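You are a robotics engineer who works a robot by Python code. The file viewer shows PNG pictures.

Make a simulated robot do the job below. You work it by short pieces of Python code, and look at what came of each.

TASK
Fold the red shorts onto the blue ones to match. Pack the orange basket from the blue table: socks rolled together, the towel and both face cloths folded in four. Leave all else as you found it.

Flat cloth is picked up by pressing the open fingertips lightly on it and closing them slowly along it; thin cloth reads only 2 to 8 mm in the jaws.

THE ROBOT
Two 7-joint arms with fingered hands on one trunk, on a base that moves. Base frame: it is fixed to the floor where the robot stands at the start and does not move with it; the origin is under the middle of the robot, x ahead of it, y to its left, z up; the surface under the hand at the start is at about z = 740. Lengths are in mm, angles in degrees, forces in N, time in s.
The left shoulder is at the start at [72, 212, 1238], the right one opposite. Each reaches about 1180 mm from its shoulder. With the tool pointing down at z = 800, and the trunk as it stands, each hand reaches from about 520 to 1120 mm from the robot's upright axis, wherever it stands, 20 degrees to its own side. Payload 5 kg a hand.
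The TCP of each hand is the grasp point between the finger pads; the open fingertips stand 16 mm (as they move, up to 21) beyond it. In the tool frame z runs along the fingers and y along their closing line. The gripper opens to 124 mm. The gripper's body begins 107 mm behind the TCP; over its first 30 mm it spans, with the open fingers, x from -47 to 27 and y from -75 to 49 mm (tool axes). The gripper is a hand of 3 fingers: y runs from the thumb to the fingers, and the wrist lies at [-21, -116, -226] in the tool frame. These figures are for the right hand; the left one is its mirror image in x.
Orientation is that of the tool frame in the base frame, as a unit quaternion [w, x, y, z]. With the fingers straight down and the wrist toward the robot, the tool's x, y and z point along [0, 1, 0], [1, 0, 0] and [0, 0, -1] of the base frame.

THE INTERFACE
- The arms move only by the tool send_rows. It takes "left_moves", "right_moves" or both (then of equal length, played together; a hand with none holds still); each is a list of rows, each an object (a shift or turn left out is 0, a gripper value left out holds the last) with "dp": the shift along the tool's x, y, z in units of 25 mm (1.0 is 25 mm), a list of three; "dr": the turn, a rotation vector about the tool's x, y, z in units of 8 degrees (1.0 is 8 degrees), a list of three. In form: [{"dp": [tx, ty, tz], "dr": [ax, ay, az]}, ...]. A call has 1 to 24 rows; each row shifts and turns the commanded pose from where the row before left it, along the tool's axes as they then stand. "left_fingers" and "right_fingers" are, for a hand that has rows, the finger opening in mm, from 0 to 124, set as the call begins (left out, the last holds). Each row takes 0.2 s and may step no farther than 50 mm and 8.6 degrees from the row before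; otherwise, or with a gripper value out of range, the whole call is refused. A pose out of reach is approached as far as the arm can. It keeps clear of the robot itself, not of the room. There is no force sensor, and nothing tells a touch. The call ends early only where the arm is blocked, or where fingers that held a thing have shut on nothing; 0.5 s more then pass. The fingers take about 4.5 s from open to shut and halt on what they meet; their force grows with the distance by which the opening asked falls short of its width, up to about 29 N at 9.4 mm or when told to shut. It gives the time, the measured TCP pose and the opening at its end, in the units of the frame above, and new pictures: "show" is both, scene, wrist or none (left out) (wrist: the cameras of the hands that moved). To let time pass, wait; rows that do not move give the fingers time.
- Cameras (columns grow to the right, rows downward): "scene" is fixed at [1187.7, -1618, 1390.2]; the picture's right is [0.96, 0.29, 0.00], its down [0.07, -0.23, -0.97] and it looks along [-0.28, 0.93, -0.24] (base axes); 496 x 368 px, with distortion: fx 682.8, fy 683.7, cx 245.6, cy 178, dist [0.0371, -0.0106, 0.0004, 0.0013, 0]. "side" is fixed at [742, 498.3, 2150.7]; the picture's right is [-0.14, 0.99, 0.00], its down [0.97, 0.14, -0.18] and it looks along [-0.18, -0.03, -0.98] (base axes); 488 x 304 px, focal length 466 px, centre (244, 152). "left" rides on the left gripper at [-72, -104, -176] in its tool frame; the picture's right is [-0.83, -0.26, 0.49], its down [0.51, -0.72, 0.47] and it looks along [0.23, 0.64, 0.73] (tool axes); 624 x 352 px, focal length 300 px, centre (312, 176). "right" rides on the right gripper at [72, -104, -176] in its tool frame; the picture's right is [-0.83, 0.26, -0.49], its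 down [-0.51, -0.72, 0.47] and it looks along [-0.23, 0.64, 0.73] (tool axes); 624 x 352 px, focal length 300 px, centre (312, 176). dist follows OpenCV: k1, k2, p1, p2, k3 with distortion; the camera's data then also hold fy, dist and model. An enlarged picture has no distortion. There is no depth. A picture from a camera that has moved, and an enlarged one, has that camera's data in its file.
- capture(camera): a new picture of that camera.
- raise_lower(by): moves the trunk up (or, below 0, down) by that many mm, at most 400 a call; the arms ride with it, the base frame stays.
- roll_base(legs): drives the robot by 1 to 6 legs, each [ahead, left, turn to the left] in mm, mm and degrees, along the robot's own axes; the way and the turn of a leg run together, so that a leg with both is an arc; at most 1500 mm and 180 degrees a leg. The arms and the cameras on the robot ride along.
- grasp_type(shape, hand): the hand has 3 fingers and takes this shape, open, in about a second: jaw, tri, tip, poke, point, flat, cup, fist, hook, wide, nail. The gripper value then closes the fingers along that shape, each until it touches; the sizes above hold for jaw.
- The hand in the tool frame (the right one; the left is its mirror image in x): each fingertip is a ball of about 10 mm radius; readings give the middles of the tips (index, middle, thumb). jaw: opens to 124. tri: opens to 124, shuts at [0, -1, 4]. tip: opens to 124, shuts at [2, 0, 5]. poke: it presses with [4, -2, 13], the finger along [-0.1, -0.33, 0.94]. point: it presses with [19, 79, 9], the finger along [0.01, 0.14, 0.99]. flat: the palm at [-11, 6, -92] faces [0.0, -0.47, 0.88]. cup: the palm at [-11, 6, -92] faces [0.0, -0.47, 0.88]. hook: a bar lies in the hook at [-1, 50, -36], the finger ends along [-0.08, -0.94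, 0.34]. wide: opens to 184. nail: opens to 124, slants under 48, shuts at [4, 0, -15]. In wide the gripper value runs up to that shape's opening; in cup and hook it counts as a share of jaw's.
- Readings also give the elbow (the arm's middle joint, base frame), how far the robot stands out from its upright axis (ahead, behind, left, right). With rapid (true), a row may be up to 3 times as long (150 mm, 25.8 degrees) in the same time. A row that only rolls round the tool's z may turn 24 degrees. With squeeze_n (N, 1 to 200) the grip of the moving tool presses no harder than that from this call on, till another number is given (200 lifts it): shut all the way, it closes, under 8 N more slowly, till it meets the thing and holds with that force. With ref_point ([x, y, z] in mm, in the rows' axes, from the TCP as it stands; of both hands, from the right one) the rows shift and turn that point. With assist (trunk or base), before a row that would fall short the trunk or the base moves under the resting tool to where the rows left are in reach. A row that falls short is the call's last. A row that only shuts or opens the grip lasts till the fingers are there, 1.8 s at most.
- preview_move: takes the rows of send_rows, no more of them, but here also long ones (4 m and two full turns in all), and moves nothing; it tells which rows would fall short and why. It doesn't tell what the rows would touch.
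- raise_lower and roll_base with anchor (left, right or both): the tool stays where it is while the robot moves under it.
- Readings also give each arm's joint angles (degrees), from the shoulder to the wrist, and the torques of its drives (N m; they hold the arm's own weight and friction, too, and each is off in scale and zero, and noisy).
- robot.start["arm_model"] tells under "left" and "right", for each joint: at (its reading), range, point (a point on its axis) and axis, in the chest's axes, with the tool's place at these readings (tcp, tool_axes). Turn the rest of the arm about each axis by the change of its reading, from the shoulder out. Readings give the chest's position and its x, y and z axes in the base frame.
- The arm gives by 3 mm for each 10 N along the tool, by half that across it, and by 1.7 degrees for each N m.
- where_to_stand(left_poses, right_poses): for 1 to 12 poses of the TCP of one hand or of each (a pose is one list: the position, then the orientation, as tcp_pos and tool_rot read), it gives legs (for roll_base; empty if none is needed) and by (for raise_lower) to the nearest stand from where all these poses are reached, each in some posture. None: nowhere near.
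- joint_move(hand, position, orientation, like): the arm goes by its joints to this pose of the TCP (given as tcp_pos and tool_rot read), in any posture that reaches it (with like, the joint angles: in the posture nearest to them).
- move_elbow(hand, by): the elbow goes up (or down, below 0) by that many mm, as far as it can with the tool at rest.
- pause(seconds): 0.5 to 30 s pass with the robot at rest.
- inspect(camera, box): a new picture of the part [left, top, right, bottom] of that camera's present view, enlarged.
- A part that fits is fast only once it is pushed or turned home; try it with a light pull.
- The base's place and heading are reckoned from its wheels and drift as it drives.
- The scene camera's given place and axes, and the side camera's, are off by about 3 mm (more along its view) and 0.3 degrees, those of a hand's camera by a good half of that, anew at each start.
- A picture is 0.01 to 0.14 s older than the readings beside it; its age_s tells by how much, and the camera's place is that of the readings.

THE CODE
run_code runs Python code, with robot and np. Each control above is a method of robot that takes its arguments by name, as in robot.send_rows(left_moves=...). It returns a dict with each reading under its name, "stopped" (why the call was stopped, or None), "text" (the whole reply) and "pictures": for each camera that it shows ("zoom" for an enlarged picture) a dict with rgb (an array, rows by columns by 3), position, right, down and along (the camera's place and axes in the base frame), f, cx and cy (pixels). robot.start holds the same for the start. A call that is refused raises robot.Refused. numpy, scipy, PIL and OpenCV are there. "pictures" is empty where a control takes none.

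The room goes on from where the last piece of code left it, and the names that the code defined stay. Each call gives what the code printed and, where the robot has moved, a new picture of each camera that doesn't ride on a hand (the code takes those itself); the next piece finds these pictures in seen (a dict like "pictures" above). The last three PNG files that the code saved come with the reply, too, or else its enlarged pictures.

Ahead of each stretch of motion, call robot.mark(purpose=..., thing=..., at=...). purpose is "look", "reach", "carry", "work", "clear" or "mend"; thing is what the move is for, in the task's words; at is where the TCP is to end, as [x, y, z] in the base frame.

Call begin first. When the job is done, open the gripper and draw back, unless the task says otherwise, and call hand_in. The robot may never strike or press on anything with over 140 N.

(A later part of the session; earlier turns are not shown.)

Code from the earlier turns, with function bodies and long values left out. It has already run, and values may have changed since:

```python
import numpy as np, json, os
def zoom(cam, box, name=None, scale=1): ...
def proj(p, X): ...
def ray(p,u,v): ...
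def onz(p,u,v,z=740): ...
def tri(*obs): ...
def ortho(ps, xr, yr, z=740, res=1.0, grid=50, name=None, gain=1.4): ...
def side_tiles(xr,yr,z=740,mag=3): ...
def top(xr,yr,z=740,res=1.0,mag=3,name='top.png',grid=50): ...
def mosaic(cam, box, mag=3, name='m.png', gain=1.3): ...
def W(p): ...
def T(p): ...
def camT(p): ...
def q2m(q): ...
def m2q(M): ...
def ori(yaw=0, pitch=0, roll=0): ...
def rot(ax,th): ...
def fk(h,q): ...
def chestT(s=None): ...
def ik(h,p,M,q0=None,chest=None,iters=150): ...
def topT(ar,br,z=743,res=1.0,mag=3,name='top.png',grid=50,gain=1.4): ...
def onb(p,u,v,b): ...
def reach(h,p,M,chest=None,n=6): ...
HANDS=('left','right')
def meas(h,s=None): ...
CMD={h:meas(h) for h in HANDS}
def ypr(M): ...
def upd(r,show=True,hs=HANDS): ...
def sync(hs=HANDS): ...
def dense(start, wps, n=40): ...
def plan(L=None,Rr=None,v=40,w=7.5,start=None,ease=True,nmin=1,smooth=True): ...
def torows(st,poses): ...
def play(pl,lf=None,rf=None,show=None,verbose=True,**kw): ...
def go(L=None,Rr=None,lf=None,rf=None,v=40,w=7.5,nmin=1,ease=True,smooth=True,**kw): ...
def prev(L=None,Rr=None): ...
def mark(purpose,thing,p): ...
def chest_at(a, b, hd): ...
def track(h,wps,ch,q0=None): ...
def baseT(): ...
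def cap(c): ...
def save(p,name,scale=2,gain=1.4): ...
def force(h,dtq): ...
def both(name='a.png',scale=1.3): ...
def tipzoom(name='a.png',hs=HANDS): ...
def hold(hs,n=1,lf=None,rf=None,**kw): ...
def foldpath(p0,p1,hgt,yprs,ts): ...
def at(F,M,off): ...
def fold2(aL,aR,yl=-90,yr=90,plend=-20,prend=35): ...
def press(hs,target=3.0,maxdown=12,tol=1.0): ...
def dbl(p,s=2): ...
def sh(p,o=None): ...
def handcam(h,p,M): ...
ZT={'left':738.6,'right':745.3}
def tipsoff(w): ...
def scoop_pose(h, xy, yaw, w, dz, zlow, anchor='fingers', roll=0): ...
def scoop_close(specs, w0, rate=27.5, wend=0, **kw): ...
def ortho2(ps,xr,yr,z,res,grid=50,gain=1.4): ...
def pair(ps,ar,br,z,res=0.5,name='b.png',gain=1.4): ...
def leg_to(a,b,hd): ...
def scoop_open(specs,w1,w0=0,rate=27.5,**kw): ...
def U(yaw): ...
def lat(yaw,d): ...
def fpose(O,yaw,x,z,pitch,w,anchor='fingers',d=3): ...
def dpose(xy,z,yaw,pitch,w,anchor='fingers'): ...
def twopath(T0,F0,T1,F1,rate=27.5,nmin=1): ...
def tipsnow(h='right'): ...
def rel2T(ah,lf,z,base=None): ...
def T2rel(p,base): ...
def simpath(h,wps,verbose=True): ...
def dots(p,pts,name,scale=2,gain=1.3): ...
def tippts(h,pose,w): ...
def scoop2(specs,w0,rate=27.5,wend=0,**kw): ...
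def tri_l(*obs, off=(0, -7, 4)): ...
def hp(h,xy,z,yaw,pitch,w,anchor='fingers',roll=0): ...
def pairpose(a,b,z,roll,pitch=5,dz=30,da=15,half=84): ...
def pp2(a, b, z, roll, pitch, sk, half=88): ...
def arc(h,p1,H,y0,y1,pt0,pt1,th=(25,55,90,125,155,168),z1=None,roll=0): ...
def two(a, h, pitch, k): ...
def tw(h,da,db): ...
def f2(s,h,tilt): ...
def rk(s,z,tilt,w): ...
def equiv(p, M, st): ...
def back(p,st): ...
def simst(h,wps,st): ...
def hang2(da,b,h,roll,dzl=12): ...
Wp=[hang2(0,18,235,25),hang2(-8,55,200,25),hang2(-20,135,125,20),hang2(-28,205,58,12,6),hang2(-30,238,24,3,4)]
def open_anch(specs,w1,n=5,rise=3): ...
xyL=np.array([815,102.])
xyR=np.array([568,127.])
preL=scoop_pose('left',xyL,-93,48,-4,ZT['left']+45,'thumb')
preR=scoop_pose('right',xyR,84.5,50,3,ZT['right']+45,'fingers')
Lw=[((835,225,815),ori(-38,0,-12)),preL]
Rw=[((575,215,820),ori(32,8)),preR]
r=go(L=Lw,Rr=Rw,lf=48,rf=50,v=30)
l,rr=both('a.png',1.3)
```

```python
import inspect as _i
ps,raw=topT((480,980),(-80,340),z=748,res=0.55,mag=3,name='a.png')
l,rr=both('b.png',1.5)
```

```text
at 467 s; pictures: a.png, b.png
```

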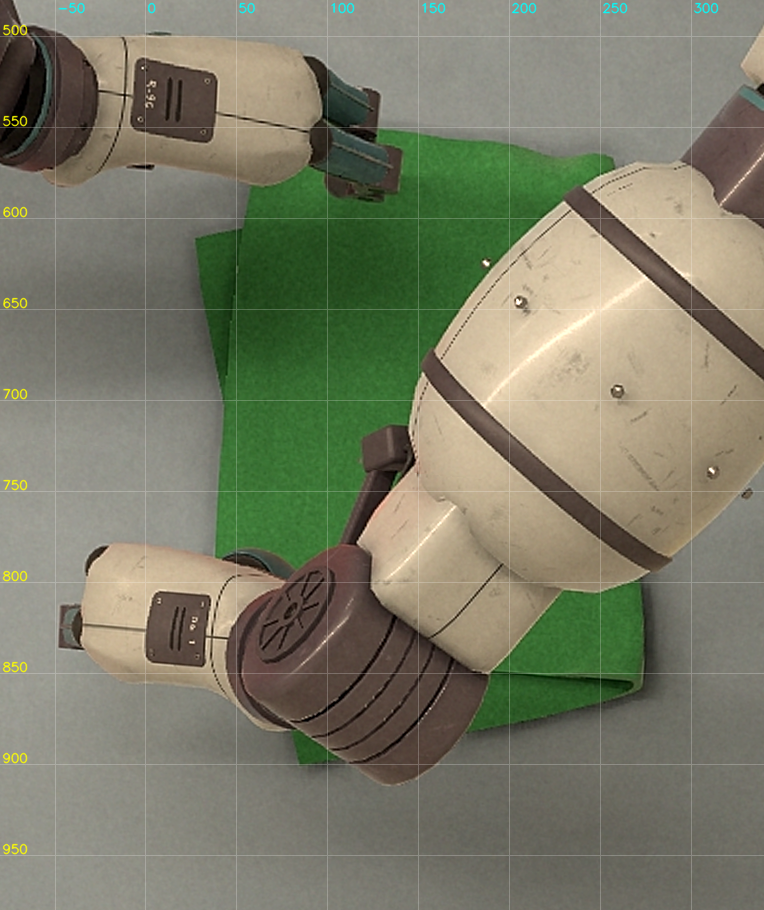

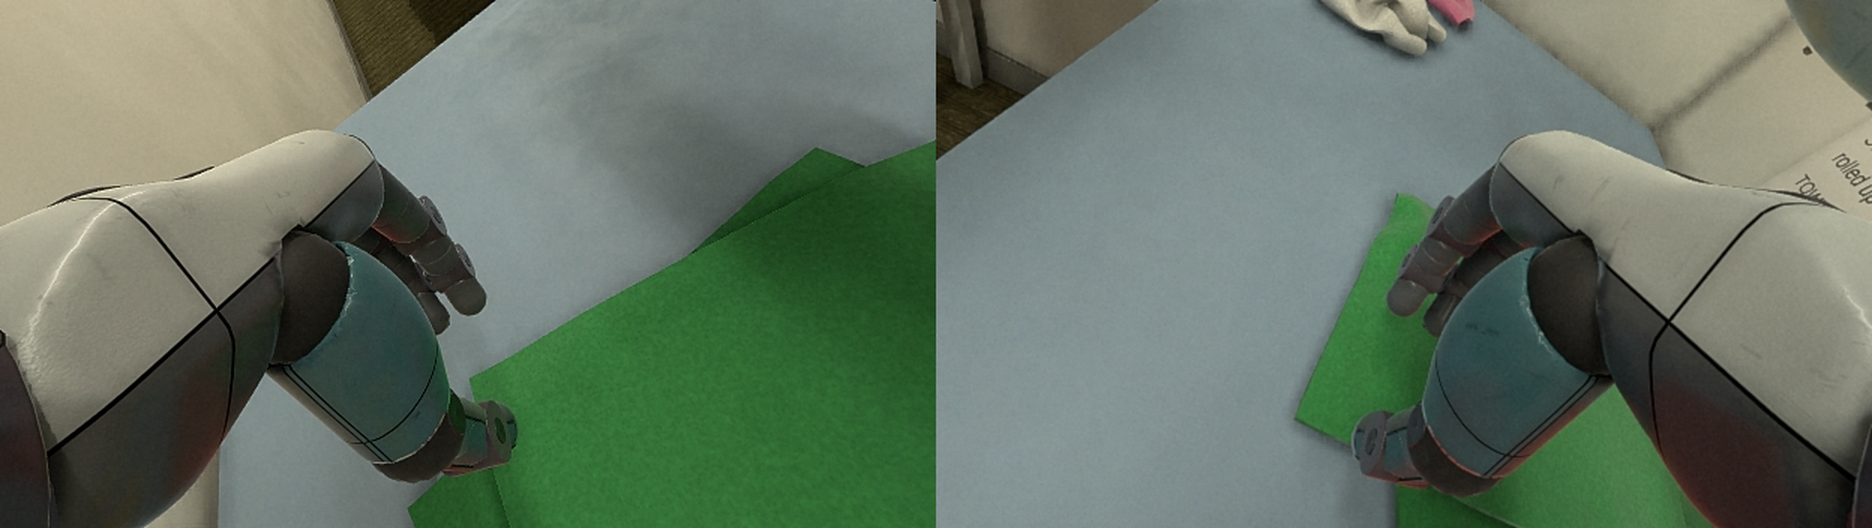

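```python
xyL=np.array([811,102.]); xyR=np.array([565,120.])
gL=scoop_pose('left',xyL,-94,48,-5,ZT['left']-2.5,'thumb'); gR=scoop_pose('right',xyR,84.5,51,3,ZT['right']-3,'fingers')
mark('mend','green towel',gL[0])
r=go(L=[gL],Rr=[gR],v=18)
e={h:meas(h)[0][2]-CMD[h][0][2] for h in HANDS}; print(e)
l,rr=both('a.png',1.5)
```

```text
L p=[808.4  66.3 754.3] ypr=[-93.6  -3.   -0.1] err=[-0.1 -0.6  1.5] w=48.4 tips=[[-8.1, 32.9, 5.4], [15.2, 34.3, 5.3], [0.7, -35.1, 2.6]] elb=[ 488.  422. 1080.]
R p=[562.7  86.4 761.5] ypr=[84.2  3.5 -0.2] err=[1.  1.5 3.4] w=51.8 tips=[[8.2, 35.8, 5.3], [-15.3, 34.7, 3.3], [0.1, -35.5, 3.1]] elb=[ 312. -402. 1016.]
t 467.9 stopped: None
{'left': np.float64(1.4948521528503989), 'right': np.float64(3.4097359601572634)}
at 468 s; pictures: scene, side, a.png
```

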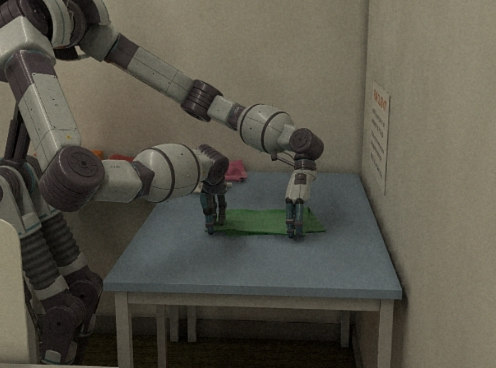

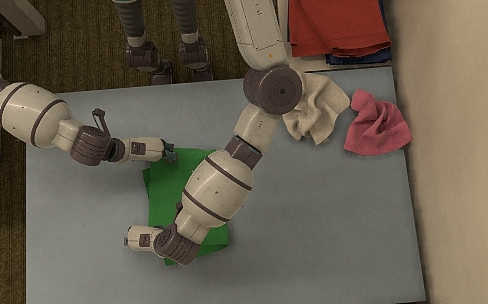

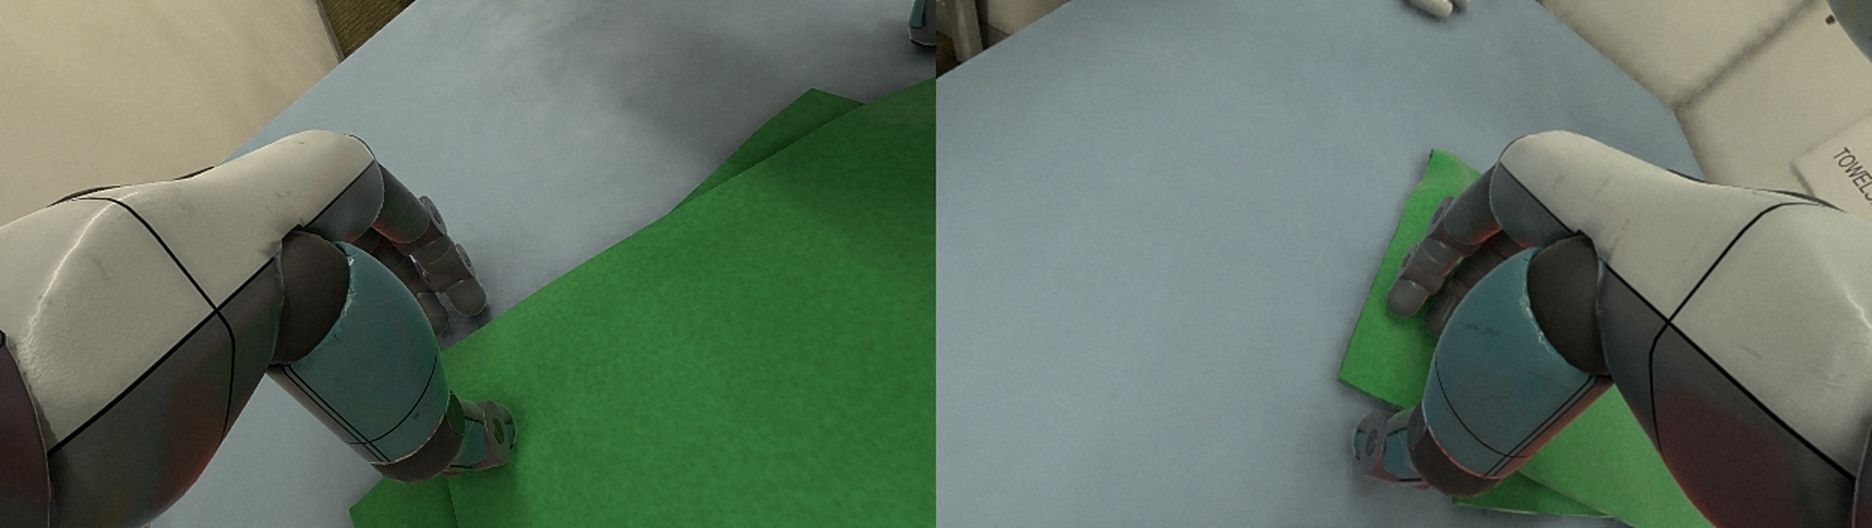

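```python
def scoop3(specs,w0,rate=27.5,wend=0,**kw):
    n=int(np.ceil(w0/rate/0.2)); pl={}
    for h,s in specs.items():
        pl[h]=[]
        for i in range(n):
            w=max(0,w0-rate*0.2*(i+1)); k=w/w0
            xy=np.array(s['xy'],float)+np.array(s.get('dxy',(0,0)))*max(0,1-2*k)
            pl[h].append(scoop_pose(h,xy,s['yaw'],w,s['dz']*k+s.get('dz1',s['dz'])*(1-k),s['zlow']*k+s.get('zlow1',s['zlow'])*(1-k),s.get('anchor','fingers'),s.get('roll',0)))
    return play(pl,lf=wend,rf=wend,**kw)
r=scoop3({'left':dict(xy=xyL,dxy=(0,-7),yaw=-94,dz=-5,dz1=-2,zlow=ZT['left']-4.5,zlow1=ZT['left']-0.5,anchor='thumb'),
          'right':dict(xy=xyR,yaw=84.5,dz=3,dz1=1,zlow=ZT['right']-3,zlow1=ZT['right']-1,anchor='fingers')},50,verbose=False)
r=hold(HANDS,1,lf=0,rf=0)
u_=np.array([0.981,0.196]); n_=np.array([-0.196,0.981])
T1L=np.array([895,97.]); T4R=np.array([603,33.])
def rl(x,h,k=1.0,pt=0):
    pl_=T1L-29*u_+(220-x)*n_; pr_=T4R+26*u_+(220-x)*n_
    return ((*pl_,ZT['left']+h),ori(-94+17*k,-pt)),((*pr_,ZT['right']+h),ori(84.5+17*k,pt))
pL,pR=meas('left')[0],meas('right')[0]
w1=(((pL[0]+3,pL[1]+28,ZT['left']+62),ori(-92,-3)),((pR[0]+3,pR[1]+25,ZT['right']+62),ori(86,3)))
r=go(L=[w1[0]],Rr=[w1[1]],v=22)
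l,rr=both('a.png',1.5)
ms=camT(mosaic('scene',[185,165,345,260],6,None,1.5)); save(ms,'c.png',1.3,1.7)
```

```text
L p=[809.1  83.2 755.4] ypr=[-93.5  -1.5  -0.2] err=[-1.2 -0.7  2.1] w=0.0 tips=[[-7.4, 2.8, 4.7], [14.1, 3.3, 3.0], [1.6, -15.6, 2.9]] elb=[ 481.  436. 1078.]
R p=[564.7 110.1 761.5] ypr=[84.3  6.8 -0.3] err=[0.7 0.1 2.4] w=0.0 tips=[[8.0, 4.6, 5.2], [-14.4, 5.7, 5.6], [-3.2, -17.0, 2.9]] elb=[ 312. -389. 1006.]
t 471.1 stopped: None
L p=[812.6 110.4 799.5] ypr=[-91.6  -2.9  -0.2] err=[ 0.5 -0.8 -1.1] w=0.0 tips=[[-7.4, 2.8, 4.7], [14.1, 3.3, 3.0], [1.7, -16.1, 3.8]] elb=[ 481.  469. 1096.]
R p=[568.5 136.6 806.5] ypr=[85.9  3.   0.2] err=[ 0.8  1.5 -0.8] w=0.0 tips=[[8.0, 4.6, 5.2], [-14.4, 5.7, 5.6], [-3.2, -17.0, 2.9]] elb=[ 349. -369. 1017.]
t 473.1 stopped: None
at 473 s; pictures: scene, side, a.png, c.png
```

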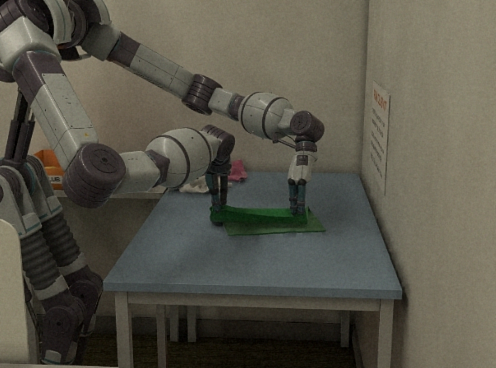

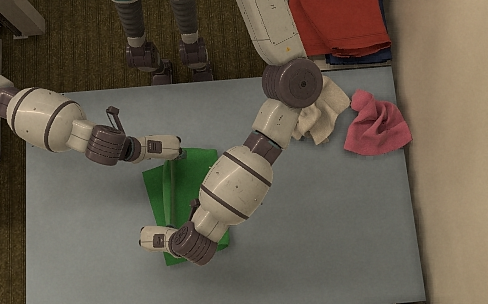

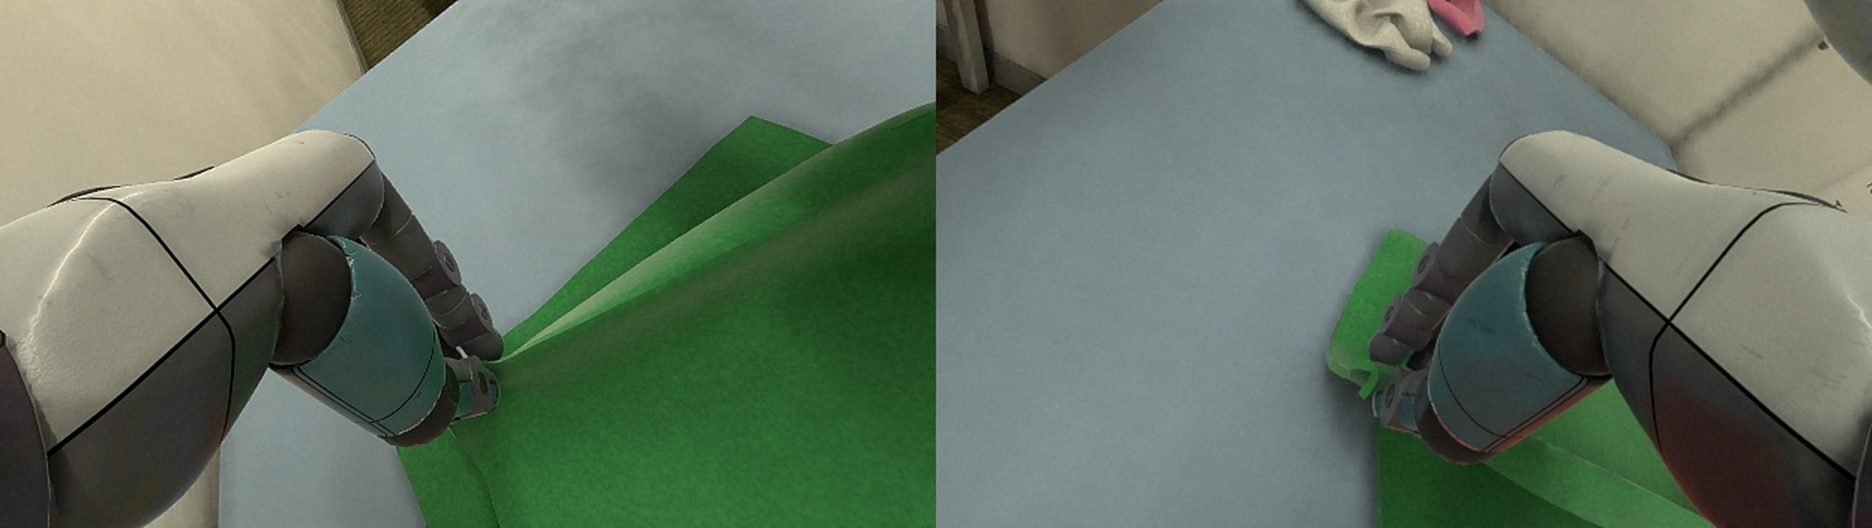

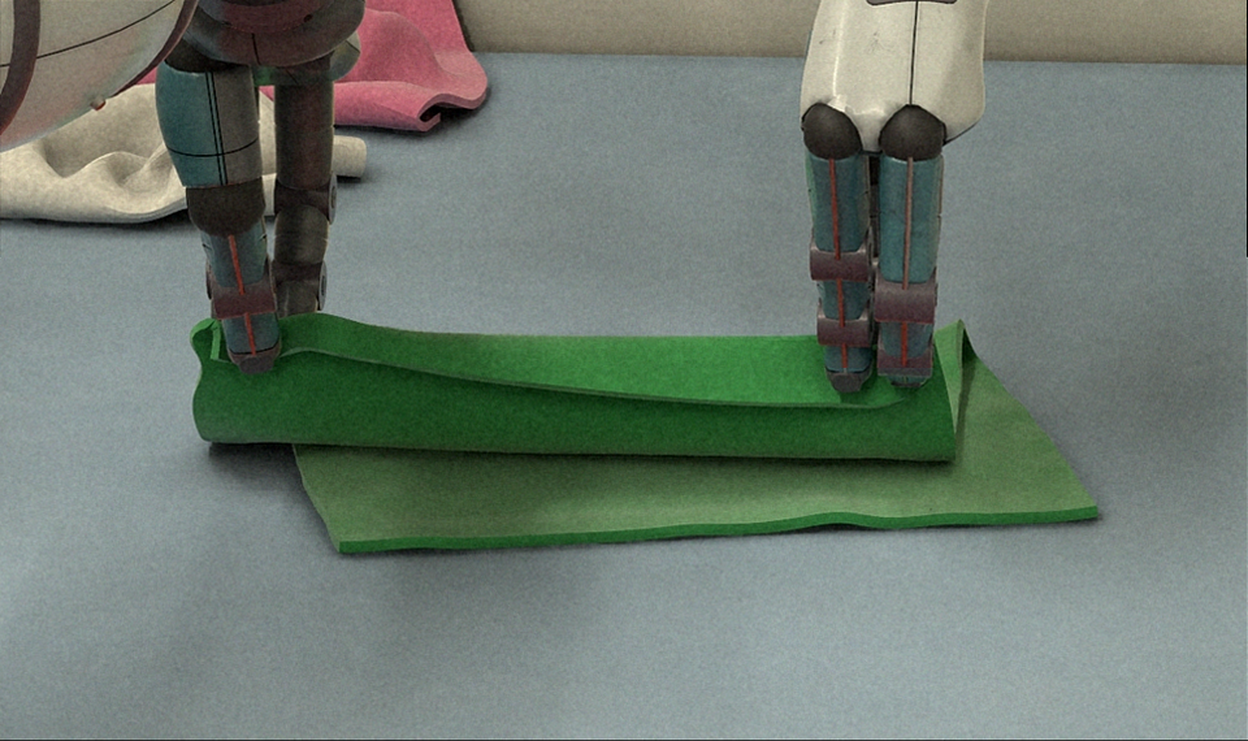

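```python
def blend(w0,w1,k): return tuple((np.array(a[0],float)*(1-k)+np.array(b[0],float)*k,b[1]) for a,b in zip(w0,w1))
pk=rl(-10,203,1,0)
mid=(((826,185,ZT['left']+150),ori(-85,0)),((580,180,ZT['right']+150),ori(93,0)))
dn=[rl(32,180,1,0),rl(77,140,1,0),rl(117,95,1,0),rl(150,56,1,0),rl(168,34,1,0)]
r=prev([mid[0],pk[0],dn[1][0],dn[-1][0]],[mid[1],pk[1],dn[1][1],dn[-1][1]])
o=simpath('left',[mid[0],pk[0],dn[1][0],dn[-1][0]])
if 'short' not in r['text']:
    mark('mend','green towel',dn[-1][0][0])
    r=go(L=[mid[0],pk[0]],Rr=[mid[1],pk[1]],v=30)
    ms=camT(mosaic('scene',[195,140,345,260],6,None,1.5)); save(ms,'c.png',1.3,1.7)
    l,rr=both('a.png',1.5)
```

```text
every row is in reach
left fingertips at the last pose, as now bent (base frame): [[797.0, 325.0, 766.0], [816.0, 334.0, 768.0], [797.0, 346.0, 767.0]]
right fingertips at the last pose, as now bent (base frame): [[574.0, 227.0, 774.0], [593.0, 238.0, 774.0], [593.0, 213.0, 775.0]]
left maxerr 0 elbow max b 619 min z 1085 end elbow [ 472.  472. 1085.] q [ 69.  25. -65.  62.  87. -57. -55.]
L p=[820.8 316.4 940.3] ypr=[-76.8   0.1   0.1] err=[-0.7 -0.6 -1.3] w=0.0 tips=[[-7.4, 2.8, 4.7], [14.5, 2.6, 4.9], [3.4, -14.9, 3.2]] elb=[ 414.  623. 1162.]
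R p=[584.4 263.9 947.7] ypr=[101.2  -0.    0. ] err=[ 1.   0.2 -0.6] w=0.0 tips=[[8.0, 4.6, 5.2], [-14.8, 4.6, 4.9], [-3.2, -17.0, 2.9]] elb=[ 469. -244. 1062.]
t 475.8 stopped: None
at 476 s; pictures: scene, side, c.png, a.png
```

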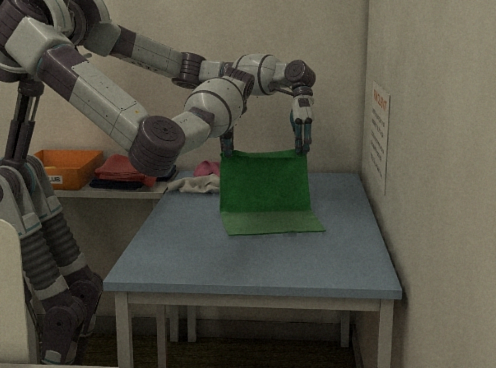

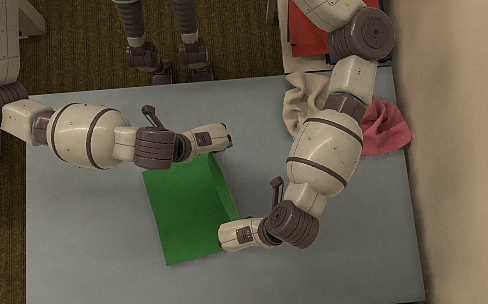

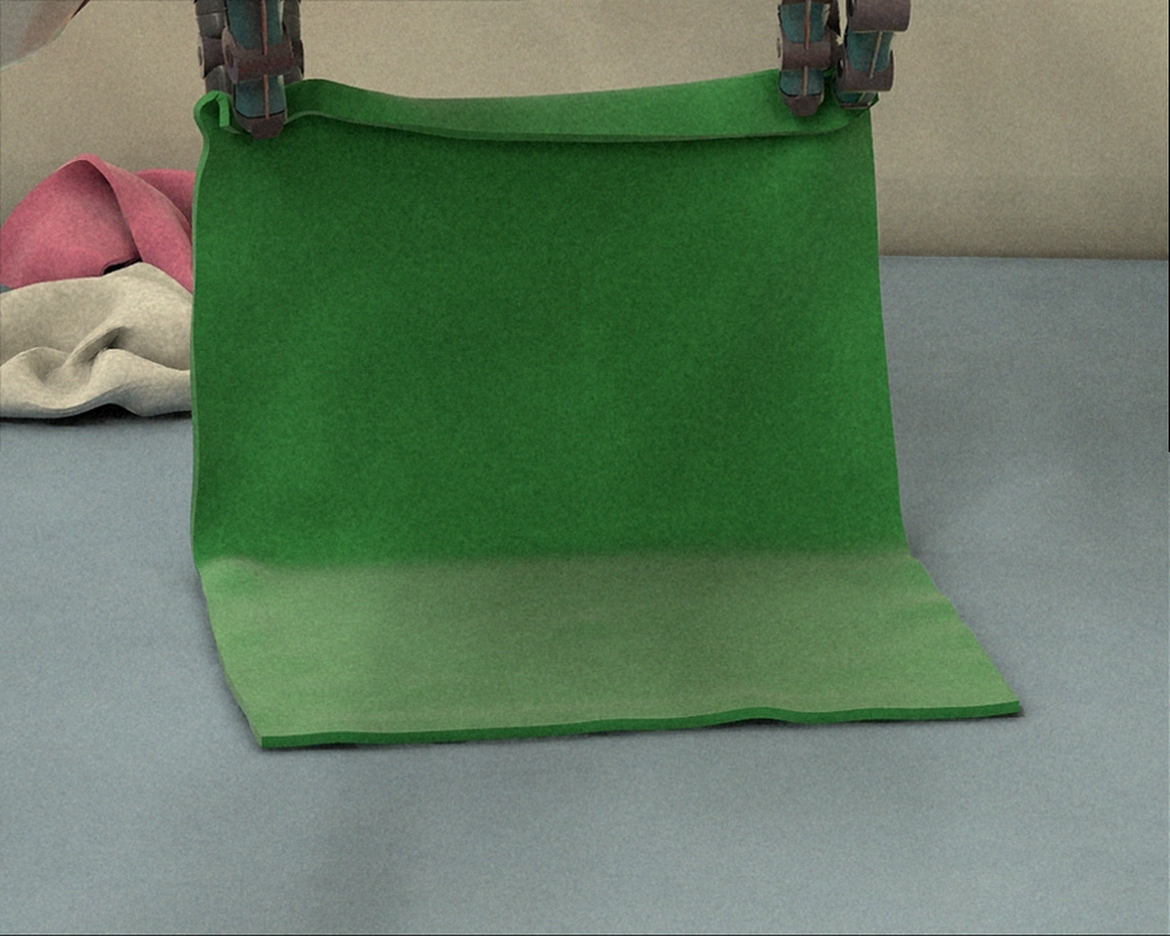

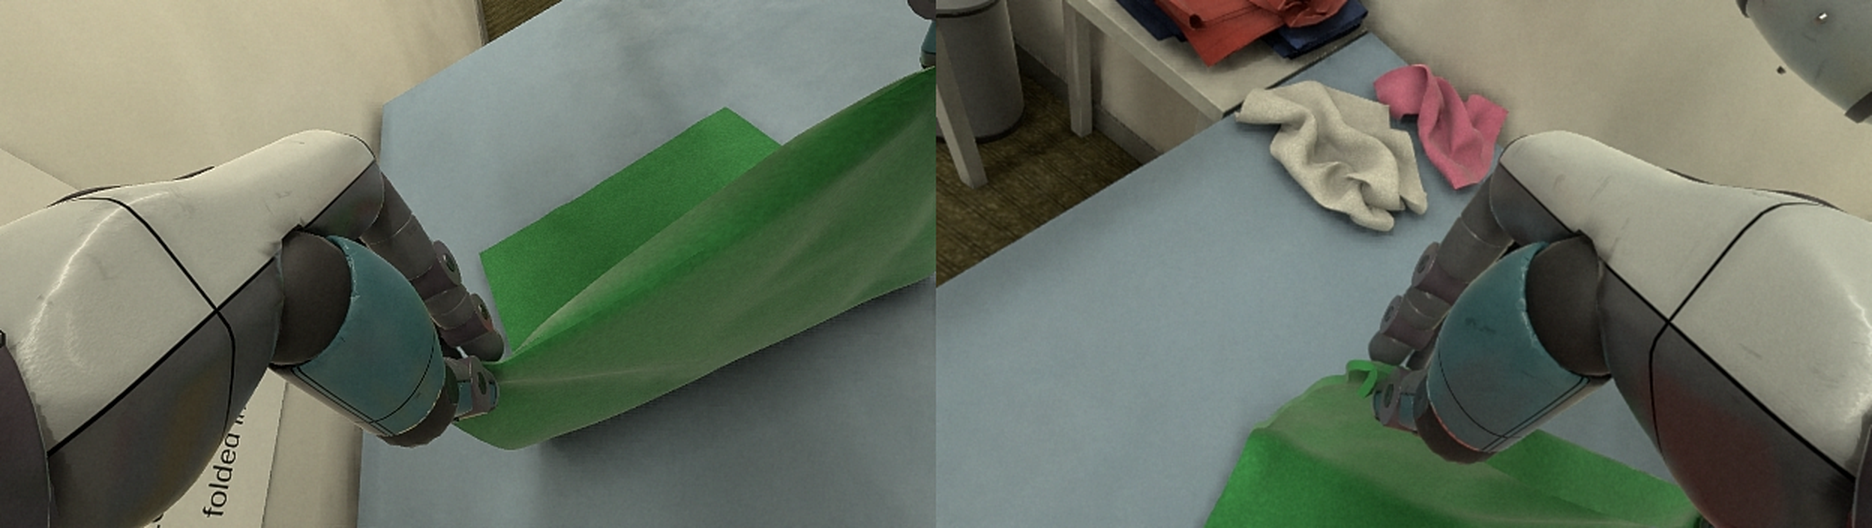

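```python
dn=[rl(32,180,1,-2),rl(77,140,1,-7),rl(117,95,1,-13),rl(150,56,1,-19),rl(167,34,1,-22)]
r=prev([w[0] for w in dn[1::2]]+[dn[-1][0]],[w[1] for w in dn[1::2]]+[dn[-1][1]])
if 'short' not in r['text']:
    r=go(L=[w[0] for w in dn],Rr=[w[1] for w in dn],v=26)
    ms=camT(mosaic('scene',[195,175,345,260],6,None,1.5)); save(ms,'c.png',1.3,1.7)
    l,rr=both('a.png',1.5)
    ps,raw=topT((480,980),(-40,380),z=750,res=0.5,mag=3,name='b.png')
```

```text
every row is in reach
left fingertips at the last pose, as now bent (base frame): [[797.0, 324.0, 768.0], [816.0, 334.0, 768.0], [799.0, 345.0, 763.0]]
right fingertips at the last pose, as now bent (base frame): [[574.0, 226.0, 772.0], [594.0, 236.0, 772.0], [592.0, 214.0, 782.0]]
L p=[856.  143.4 770.5] ypr=[-76.9  21.9   0. ] err=[-0.2  0.1 -2.1] w=0.0 tips=[[-7.4, 2.8, 4.7], [14.5, 2.6, 4.9], [3.4, -14.9, 3.2]] elb=[ 428.  483. 1036.]
R p=[619.1  91.3 778.2] ypr=[101.5 -21.8   0. ] err=[ 1.   1.2 -1.1] w=0.0 tips=[[8.0, 4.6, 5.2], [-17.7, 4.2, 4.1], [-3.0, -18.1, 2.3]] elb=[ 432. -316. 1057.]
t 479.6 stopped: None
at 480 s; pictures: scene, side, c.png, a.png, b.png
```

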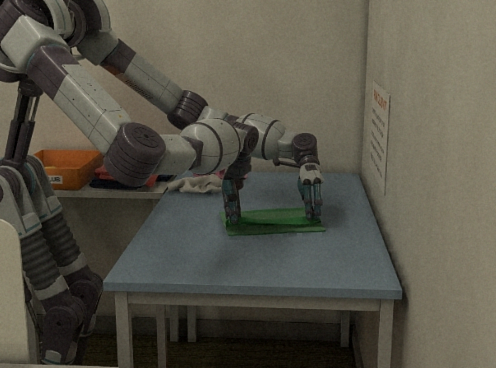

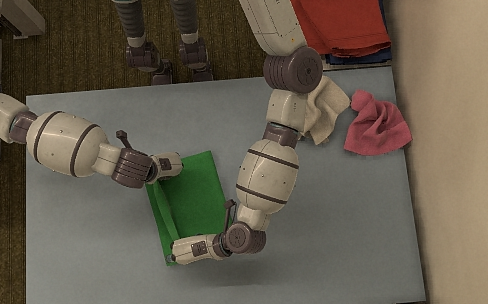

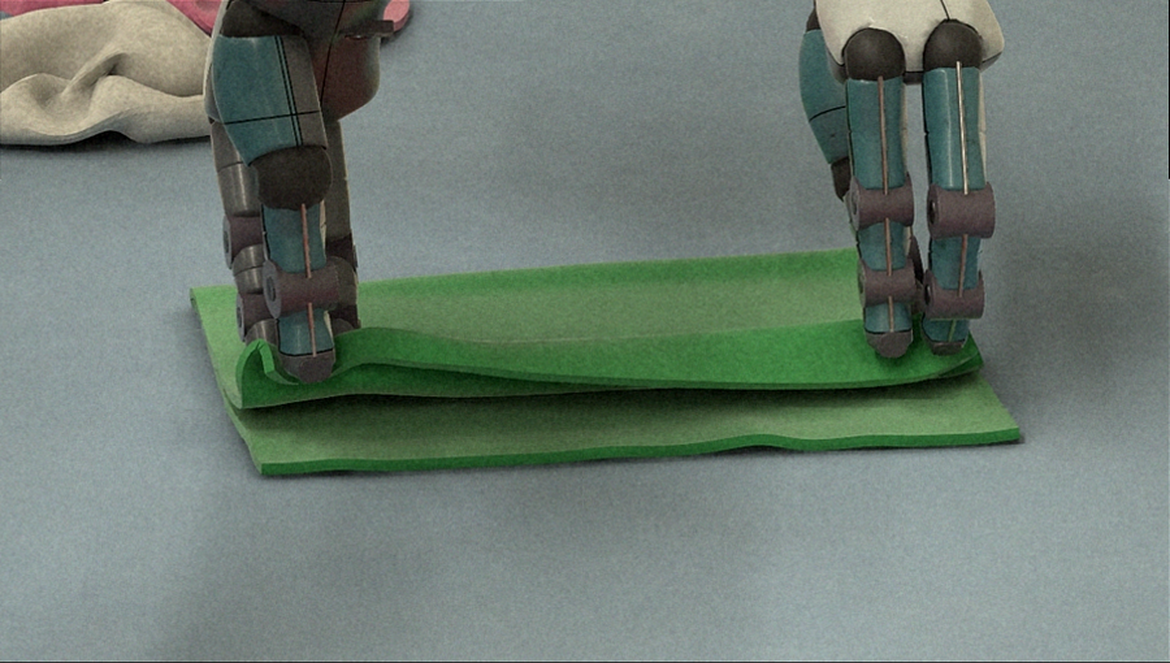

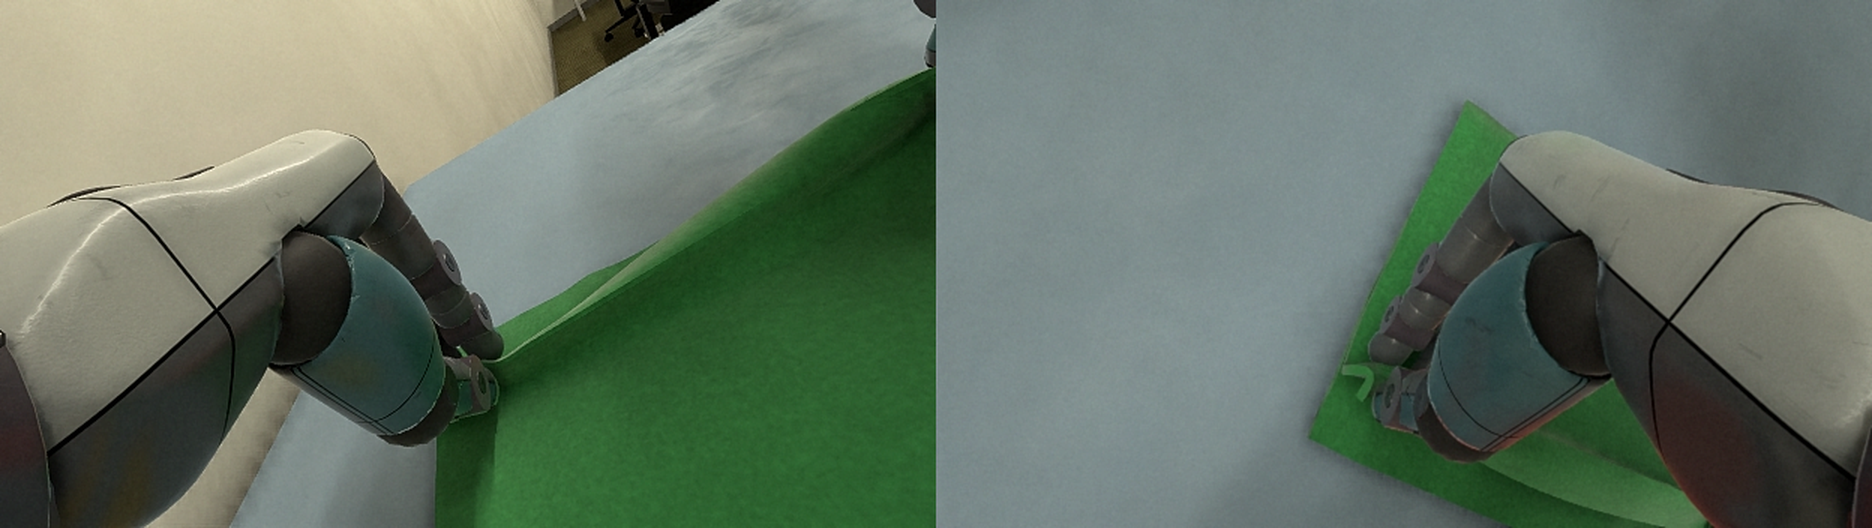

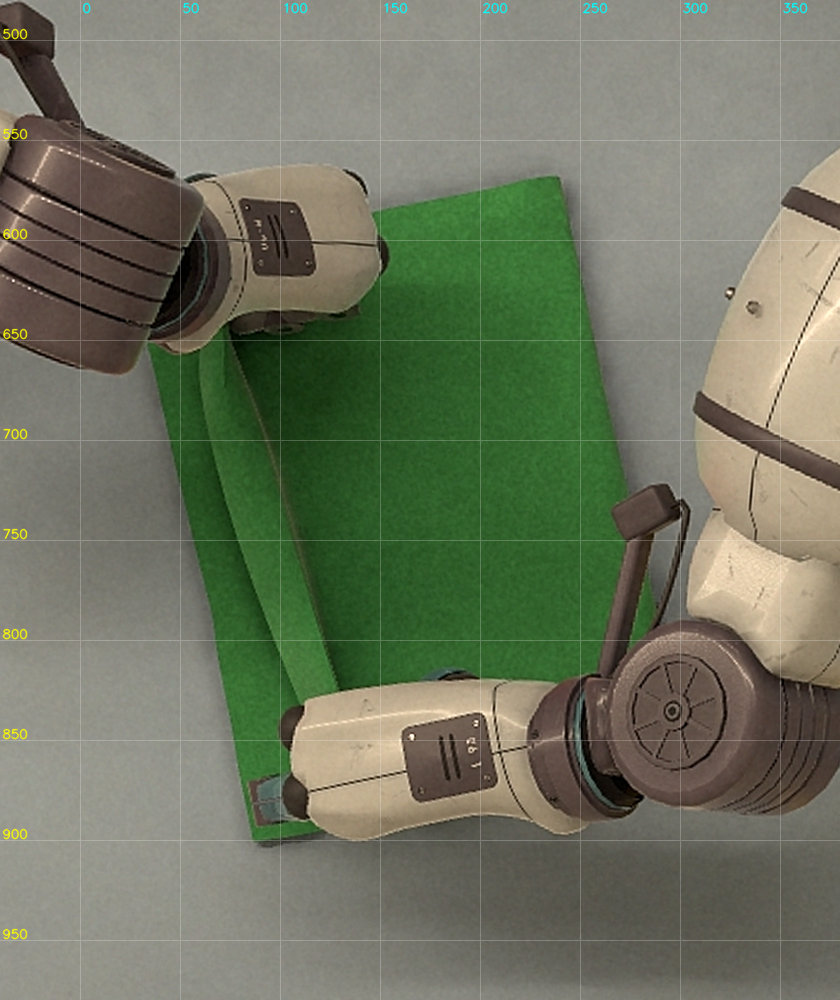

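```python
eL=rl(178,29,1,-22)[0]; eR=rl(182,30,1,-22)[1]
r=go(L=[eL],Rr=[eR],v=12,verbose=False)
mark('clear','green towel',np.array(eL[0])+[0,0,15])
r=open_anch({'left':'thumb','right':'fingers'},40,n=6,rise=6)
ms=camT(mosaic('scene',[195,175,345,260],6,None,1.5)); save(ms,'c.png',1.3,1.7)
l,rr=both('a.png',1.5)
```

```text
at 482 s; pictures: scene, side, c.png, a.png
```

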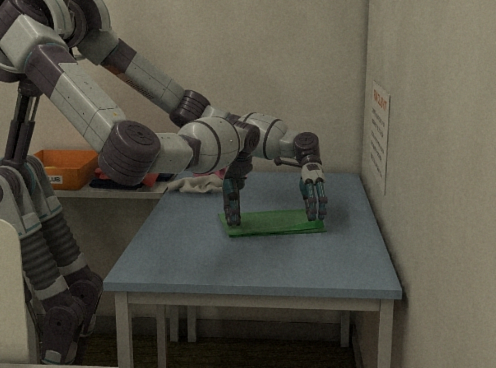

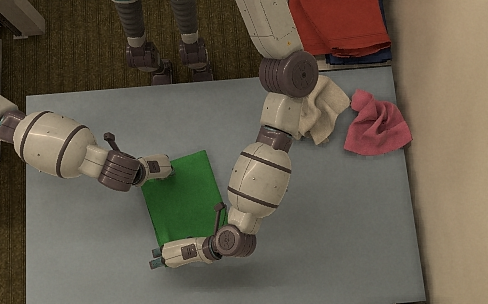

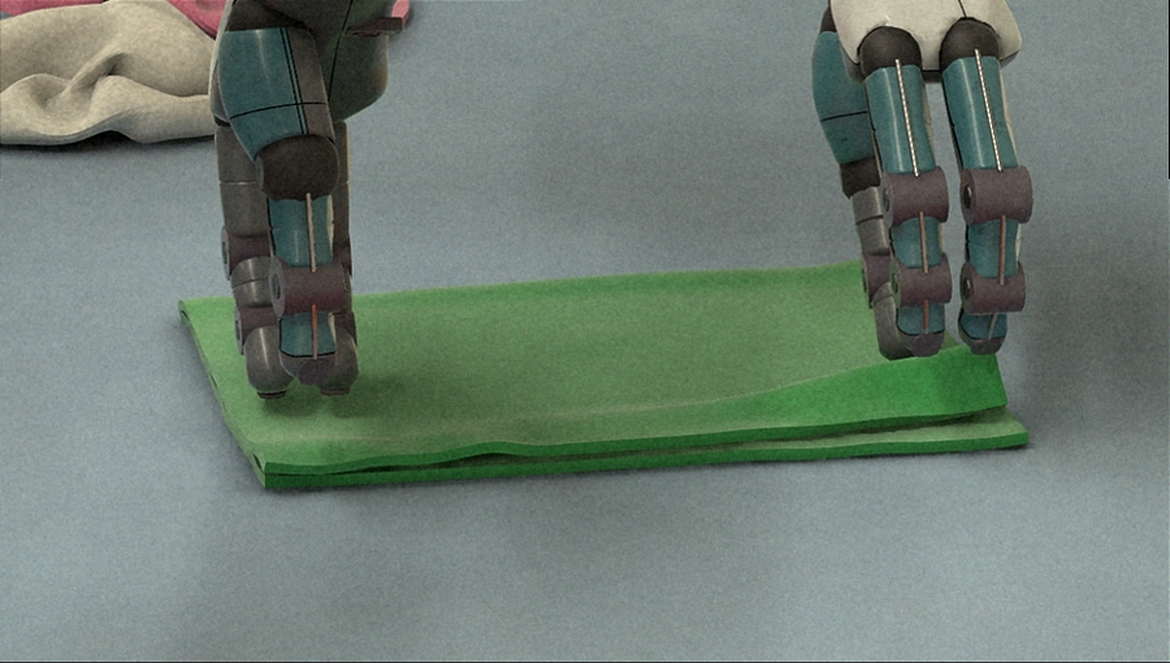

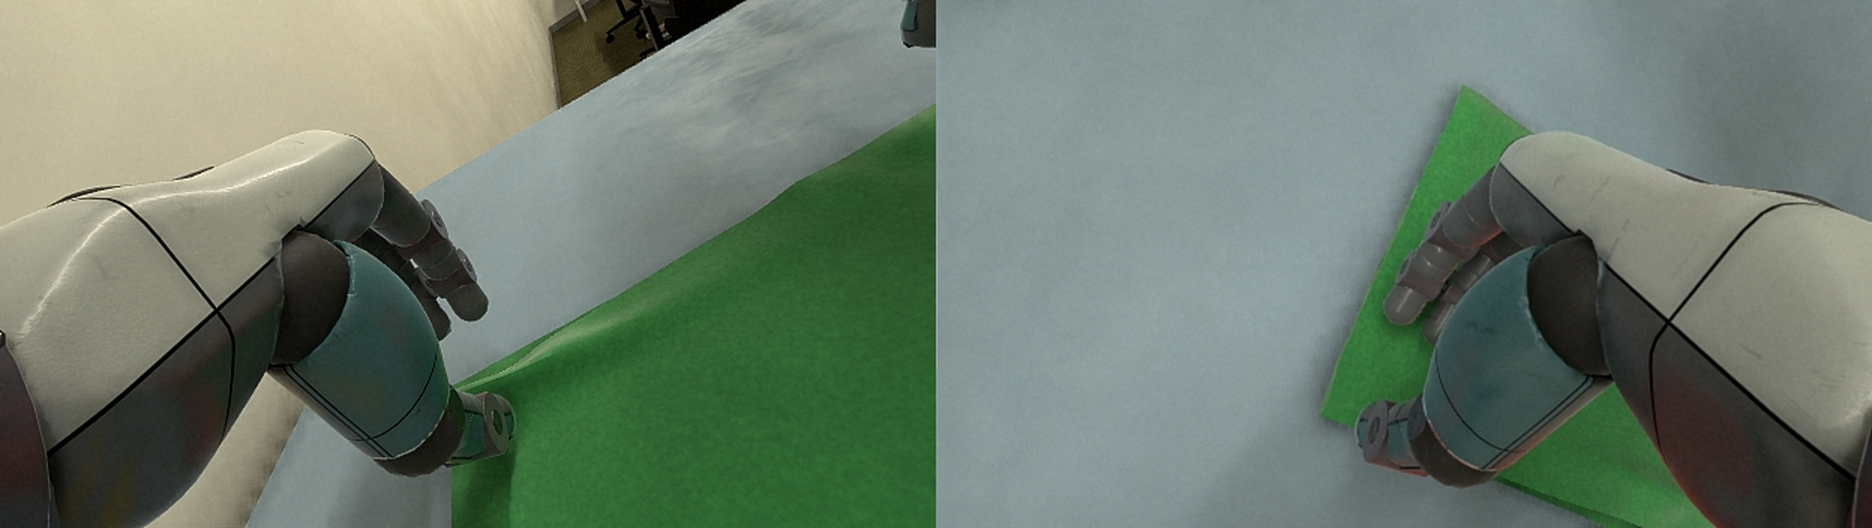

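```python
xyR=np.array([651.5,71]); xyL=np.array([626,221.])
preR=scoop_pose('right',xyR,26,52,5,ZT['right']+45,'fingers'); preL=scoop_pose('left',xyL,-4,52,5,ZT['left']+45,'fingers')
Lw=[((845,150,830),ori(-65,15)),((730,225,830),ori(-30,8)),preL]
Rw=[((622,72,825),ori(88,-14)),((615,55,825),ori(52,-3)),preR]
r=prev(Lw,Rw)
if 'short' not in r['text']:
    mark('reach','green towel',preL[0]-[0,0,47])
    r=go(L=Lw,Rr=Rw,lf=52,rf=52,v=34)
    l,rr=both('a.png',1.5)
    pair([l,rr],[540,930],[0,320],[ZT['left']+10,ZT['right']+10],0.45,'b.png')
    ps,raw=topT((520,940),(-20,340),z=752,res=0.45,mag=4,name='c.png')
    print(tippts('left',preL,52).round(),tippts('right',preR,52).round())
```

```text
every row is in reach
left fingertips at the last pose, as now bent (base frame): [[555.0, 346.0, 796.0], [552.0, 370.0, 796.0], [495.0, 344.0, 793.0]]
right fingertips at the last pose, as now bent (base frame): [[610.0, 220.0, 804.0], [625.0, 201.0, 804.0], [568.0, 175.0, 799.0]]
L p=[590.2 222.9 798.9] ypr=[-4.1  5.4 -0.2] err=[-0.1 -0.6 -1.5] w=50.2 tips=[[-7.8, 34.8, 5.3], [15.8, 36.0, 4.4], [0.3, -37.1, 3.1]] elb=[ 214.  626. 1001.]
R p=[619.6  56.5 806.2] ypr=[25.8  4.9  0.3] err=[ 0.3  1.2 -0.9] w=50.2 tips=[[7.4, 35.6, 5.4], [-16.0, 35.7, 4.3], [0.3, -36.6, 3.9]] elb=[ 261. -387.  975.]
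t 485.4 stopped: None
[[625. 213. 799.]
 [627. 237. 799.]
 [554. 226. 794.]] [[648.  79. 805.]
 [659.  57. 805.]
 [586.  39. 800.]]
at 485 s; pictures: scene, side, a.png, b.png, c.png
```

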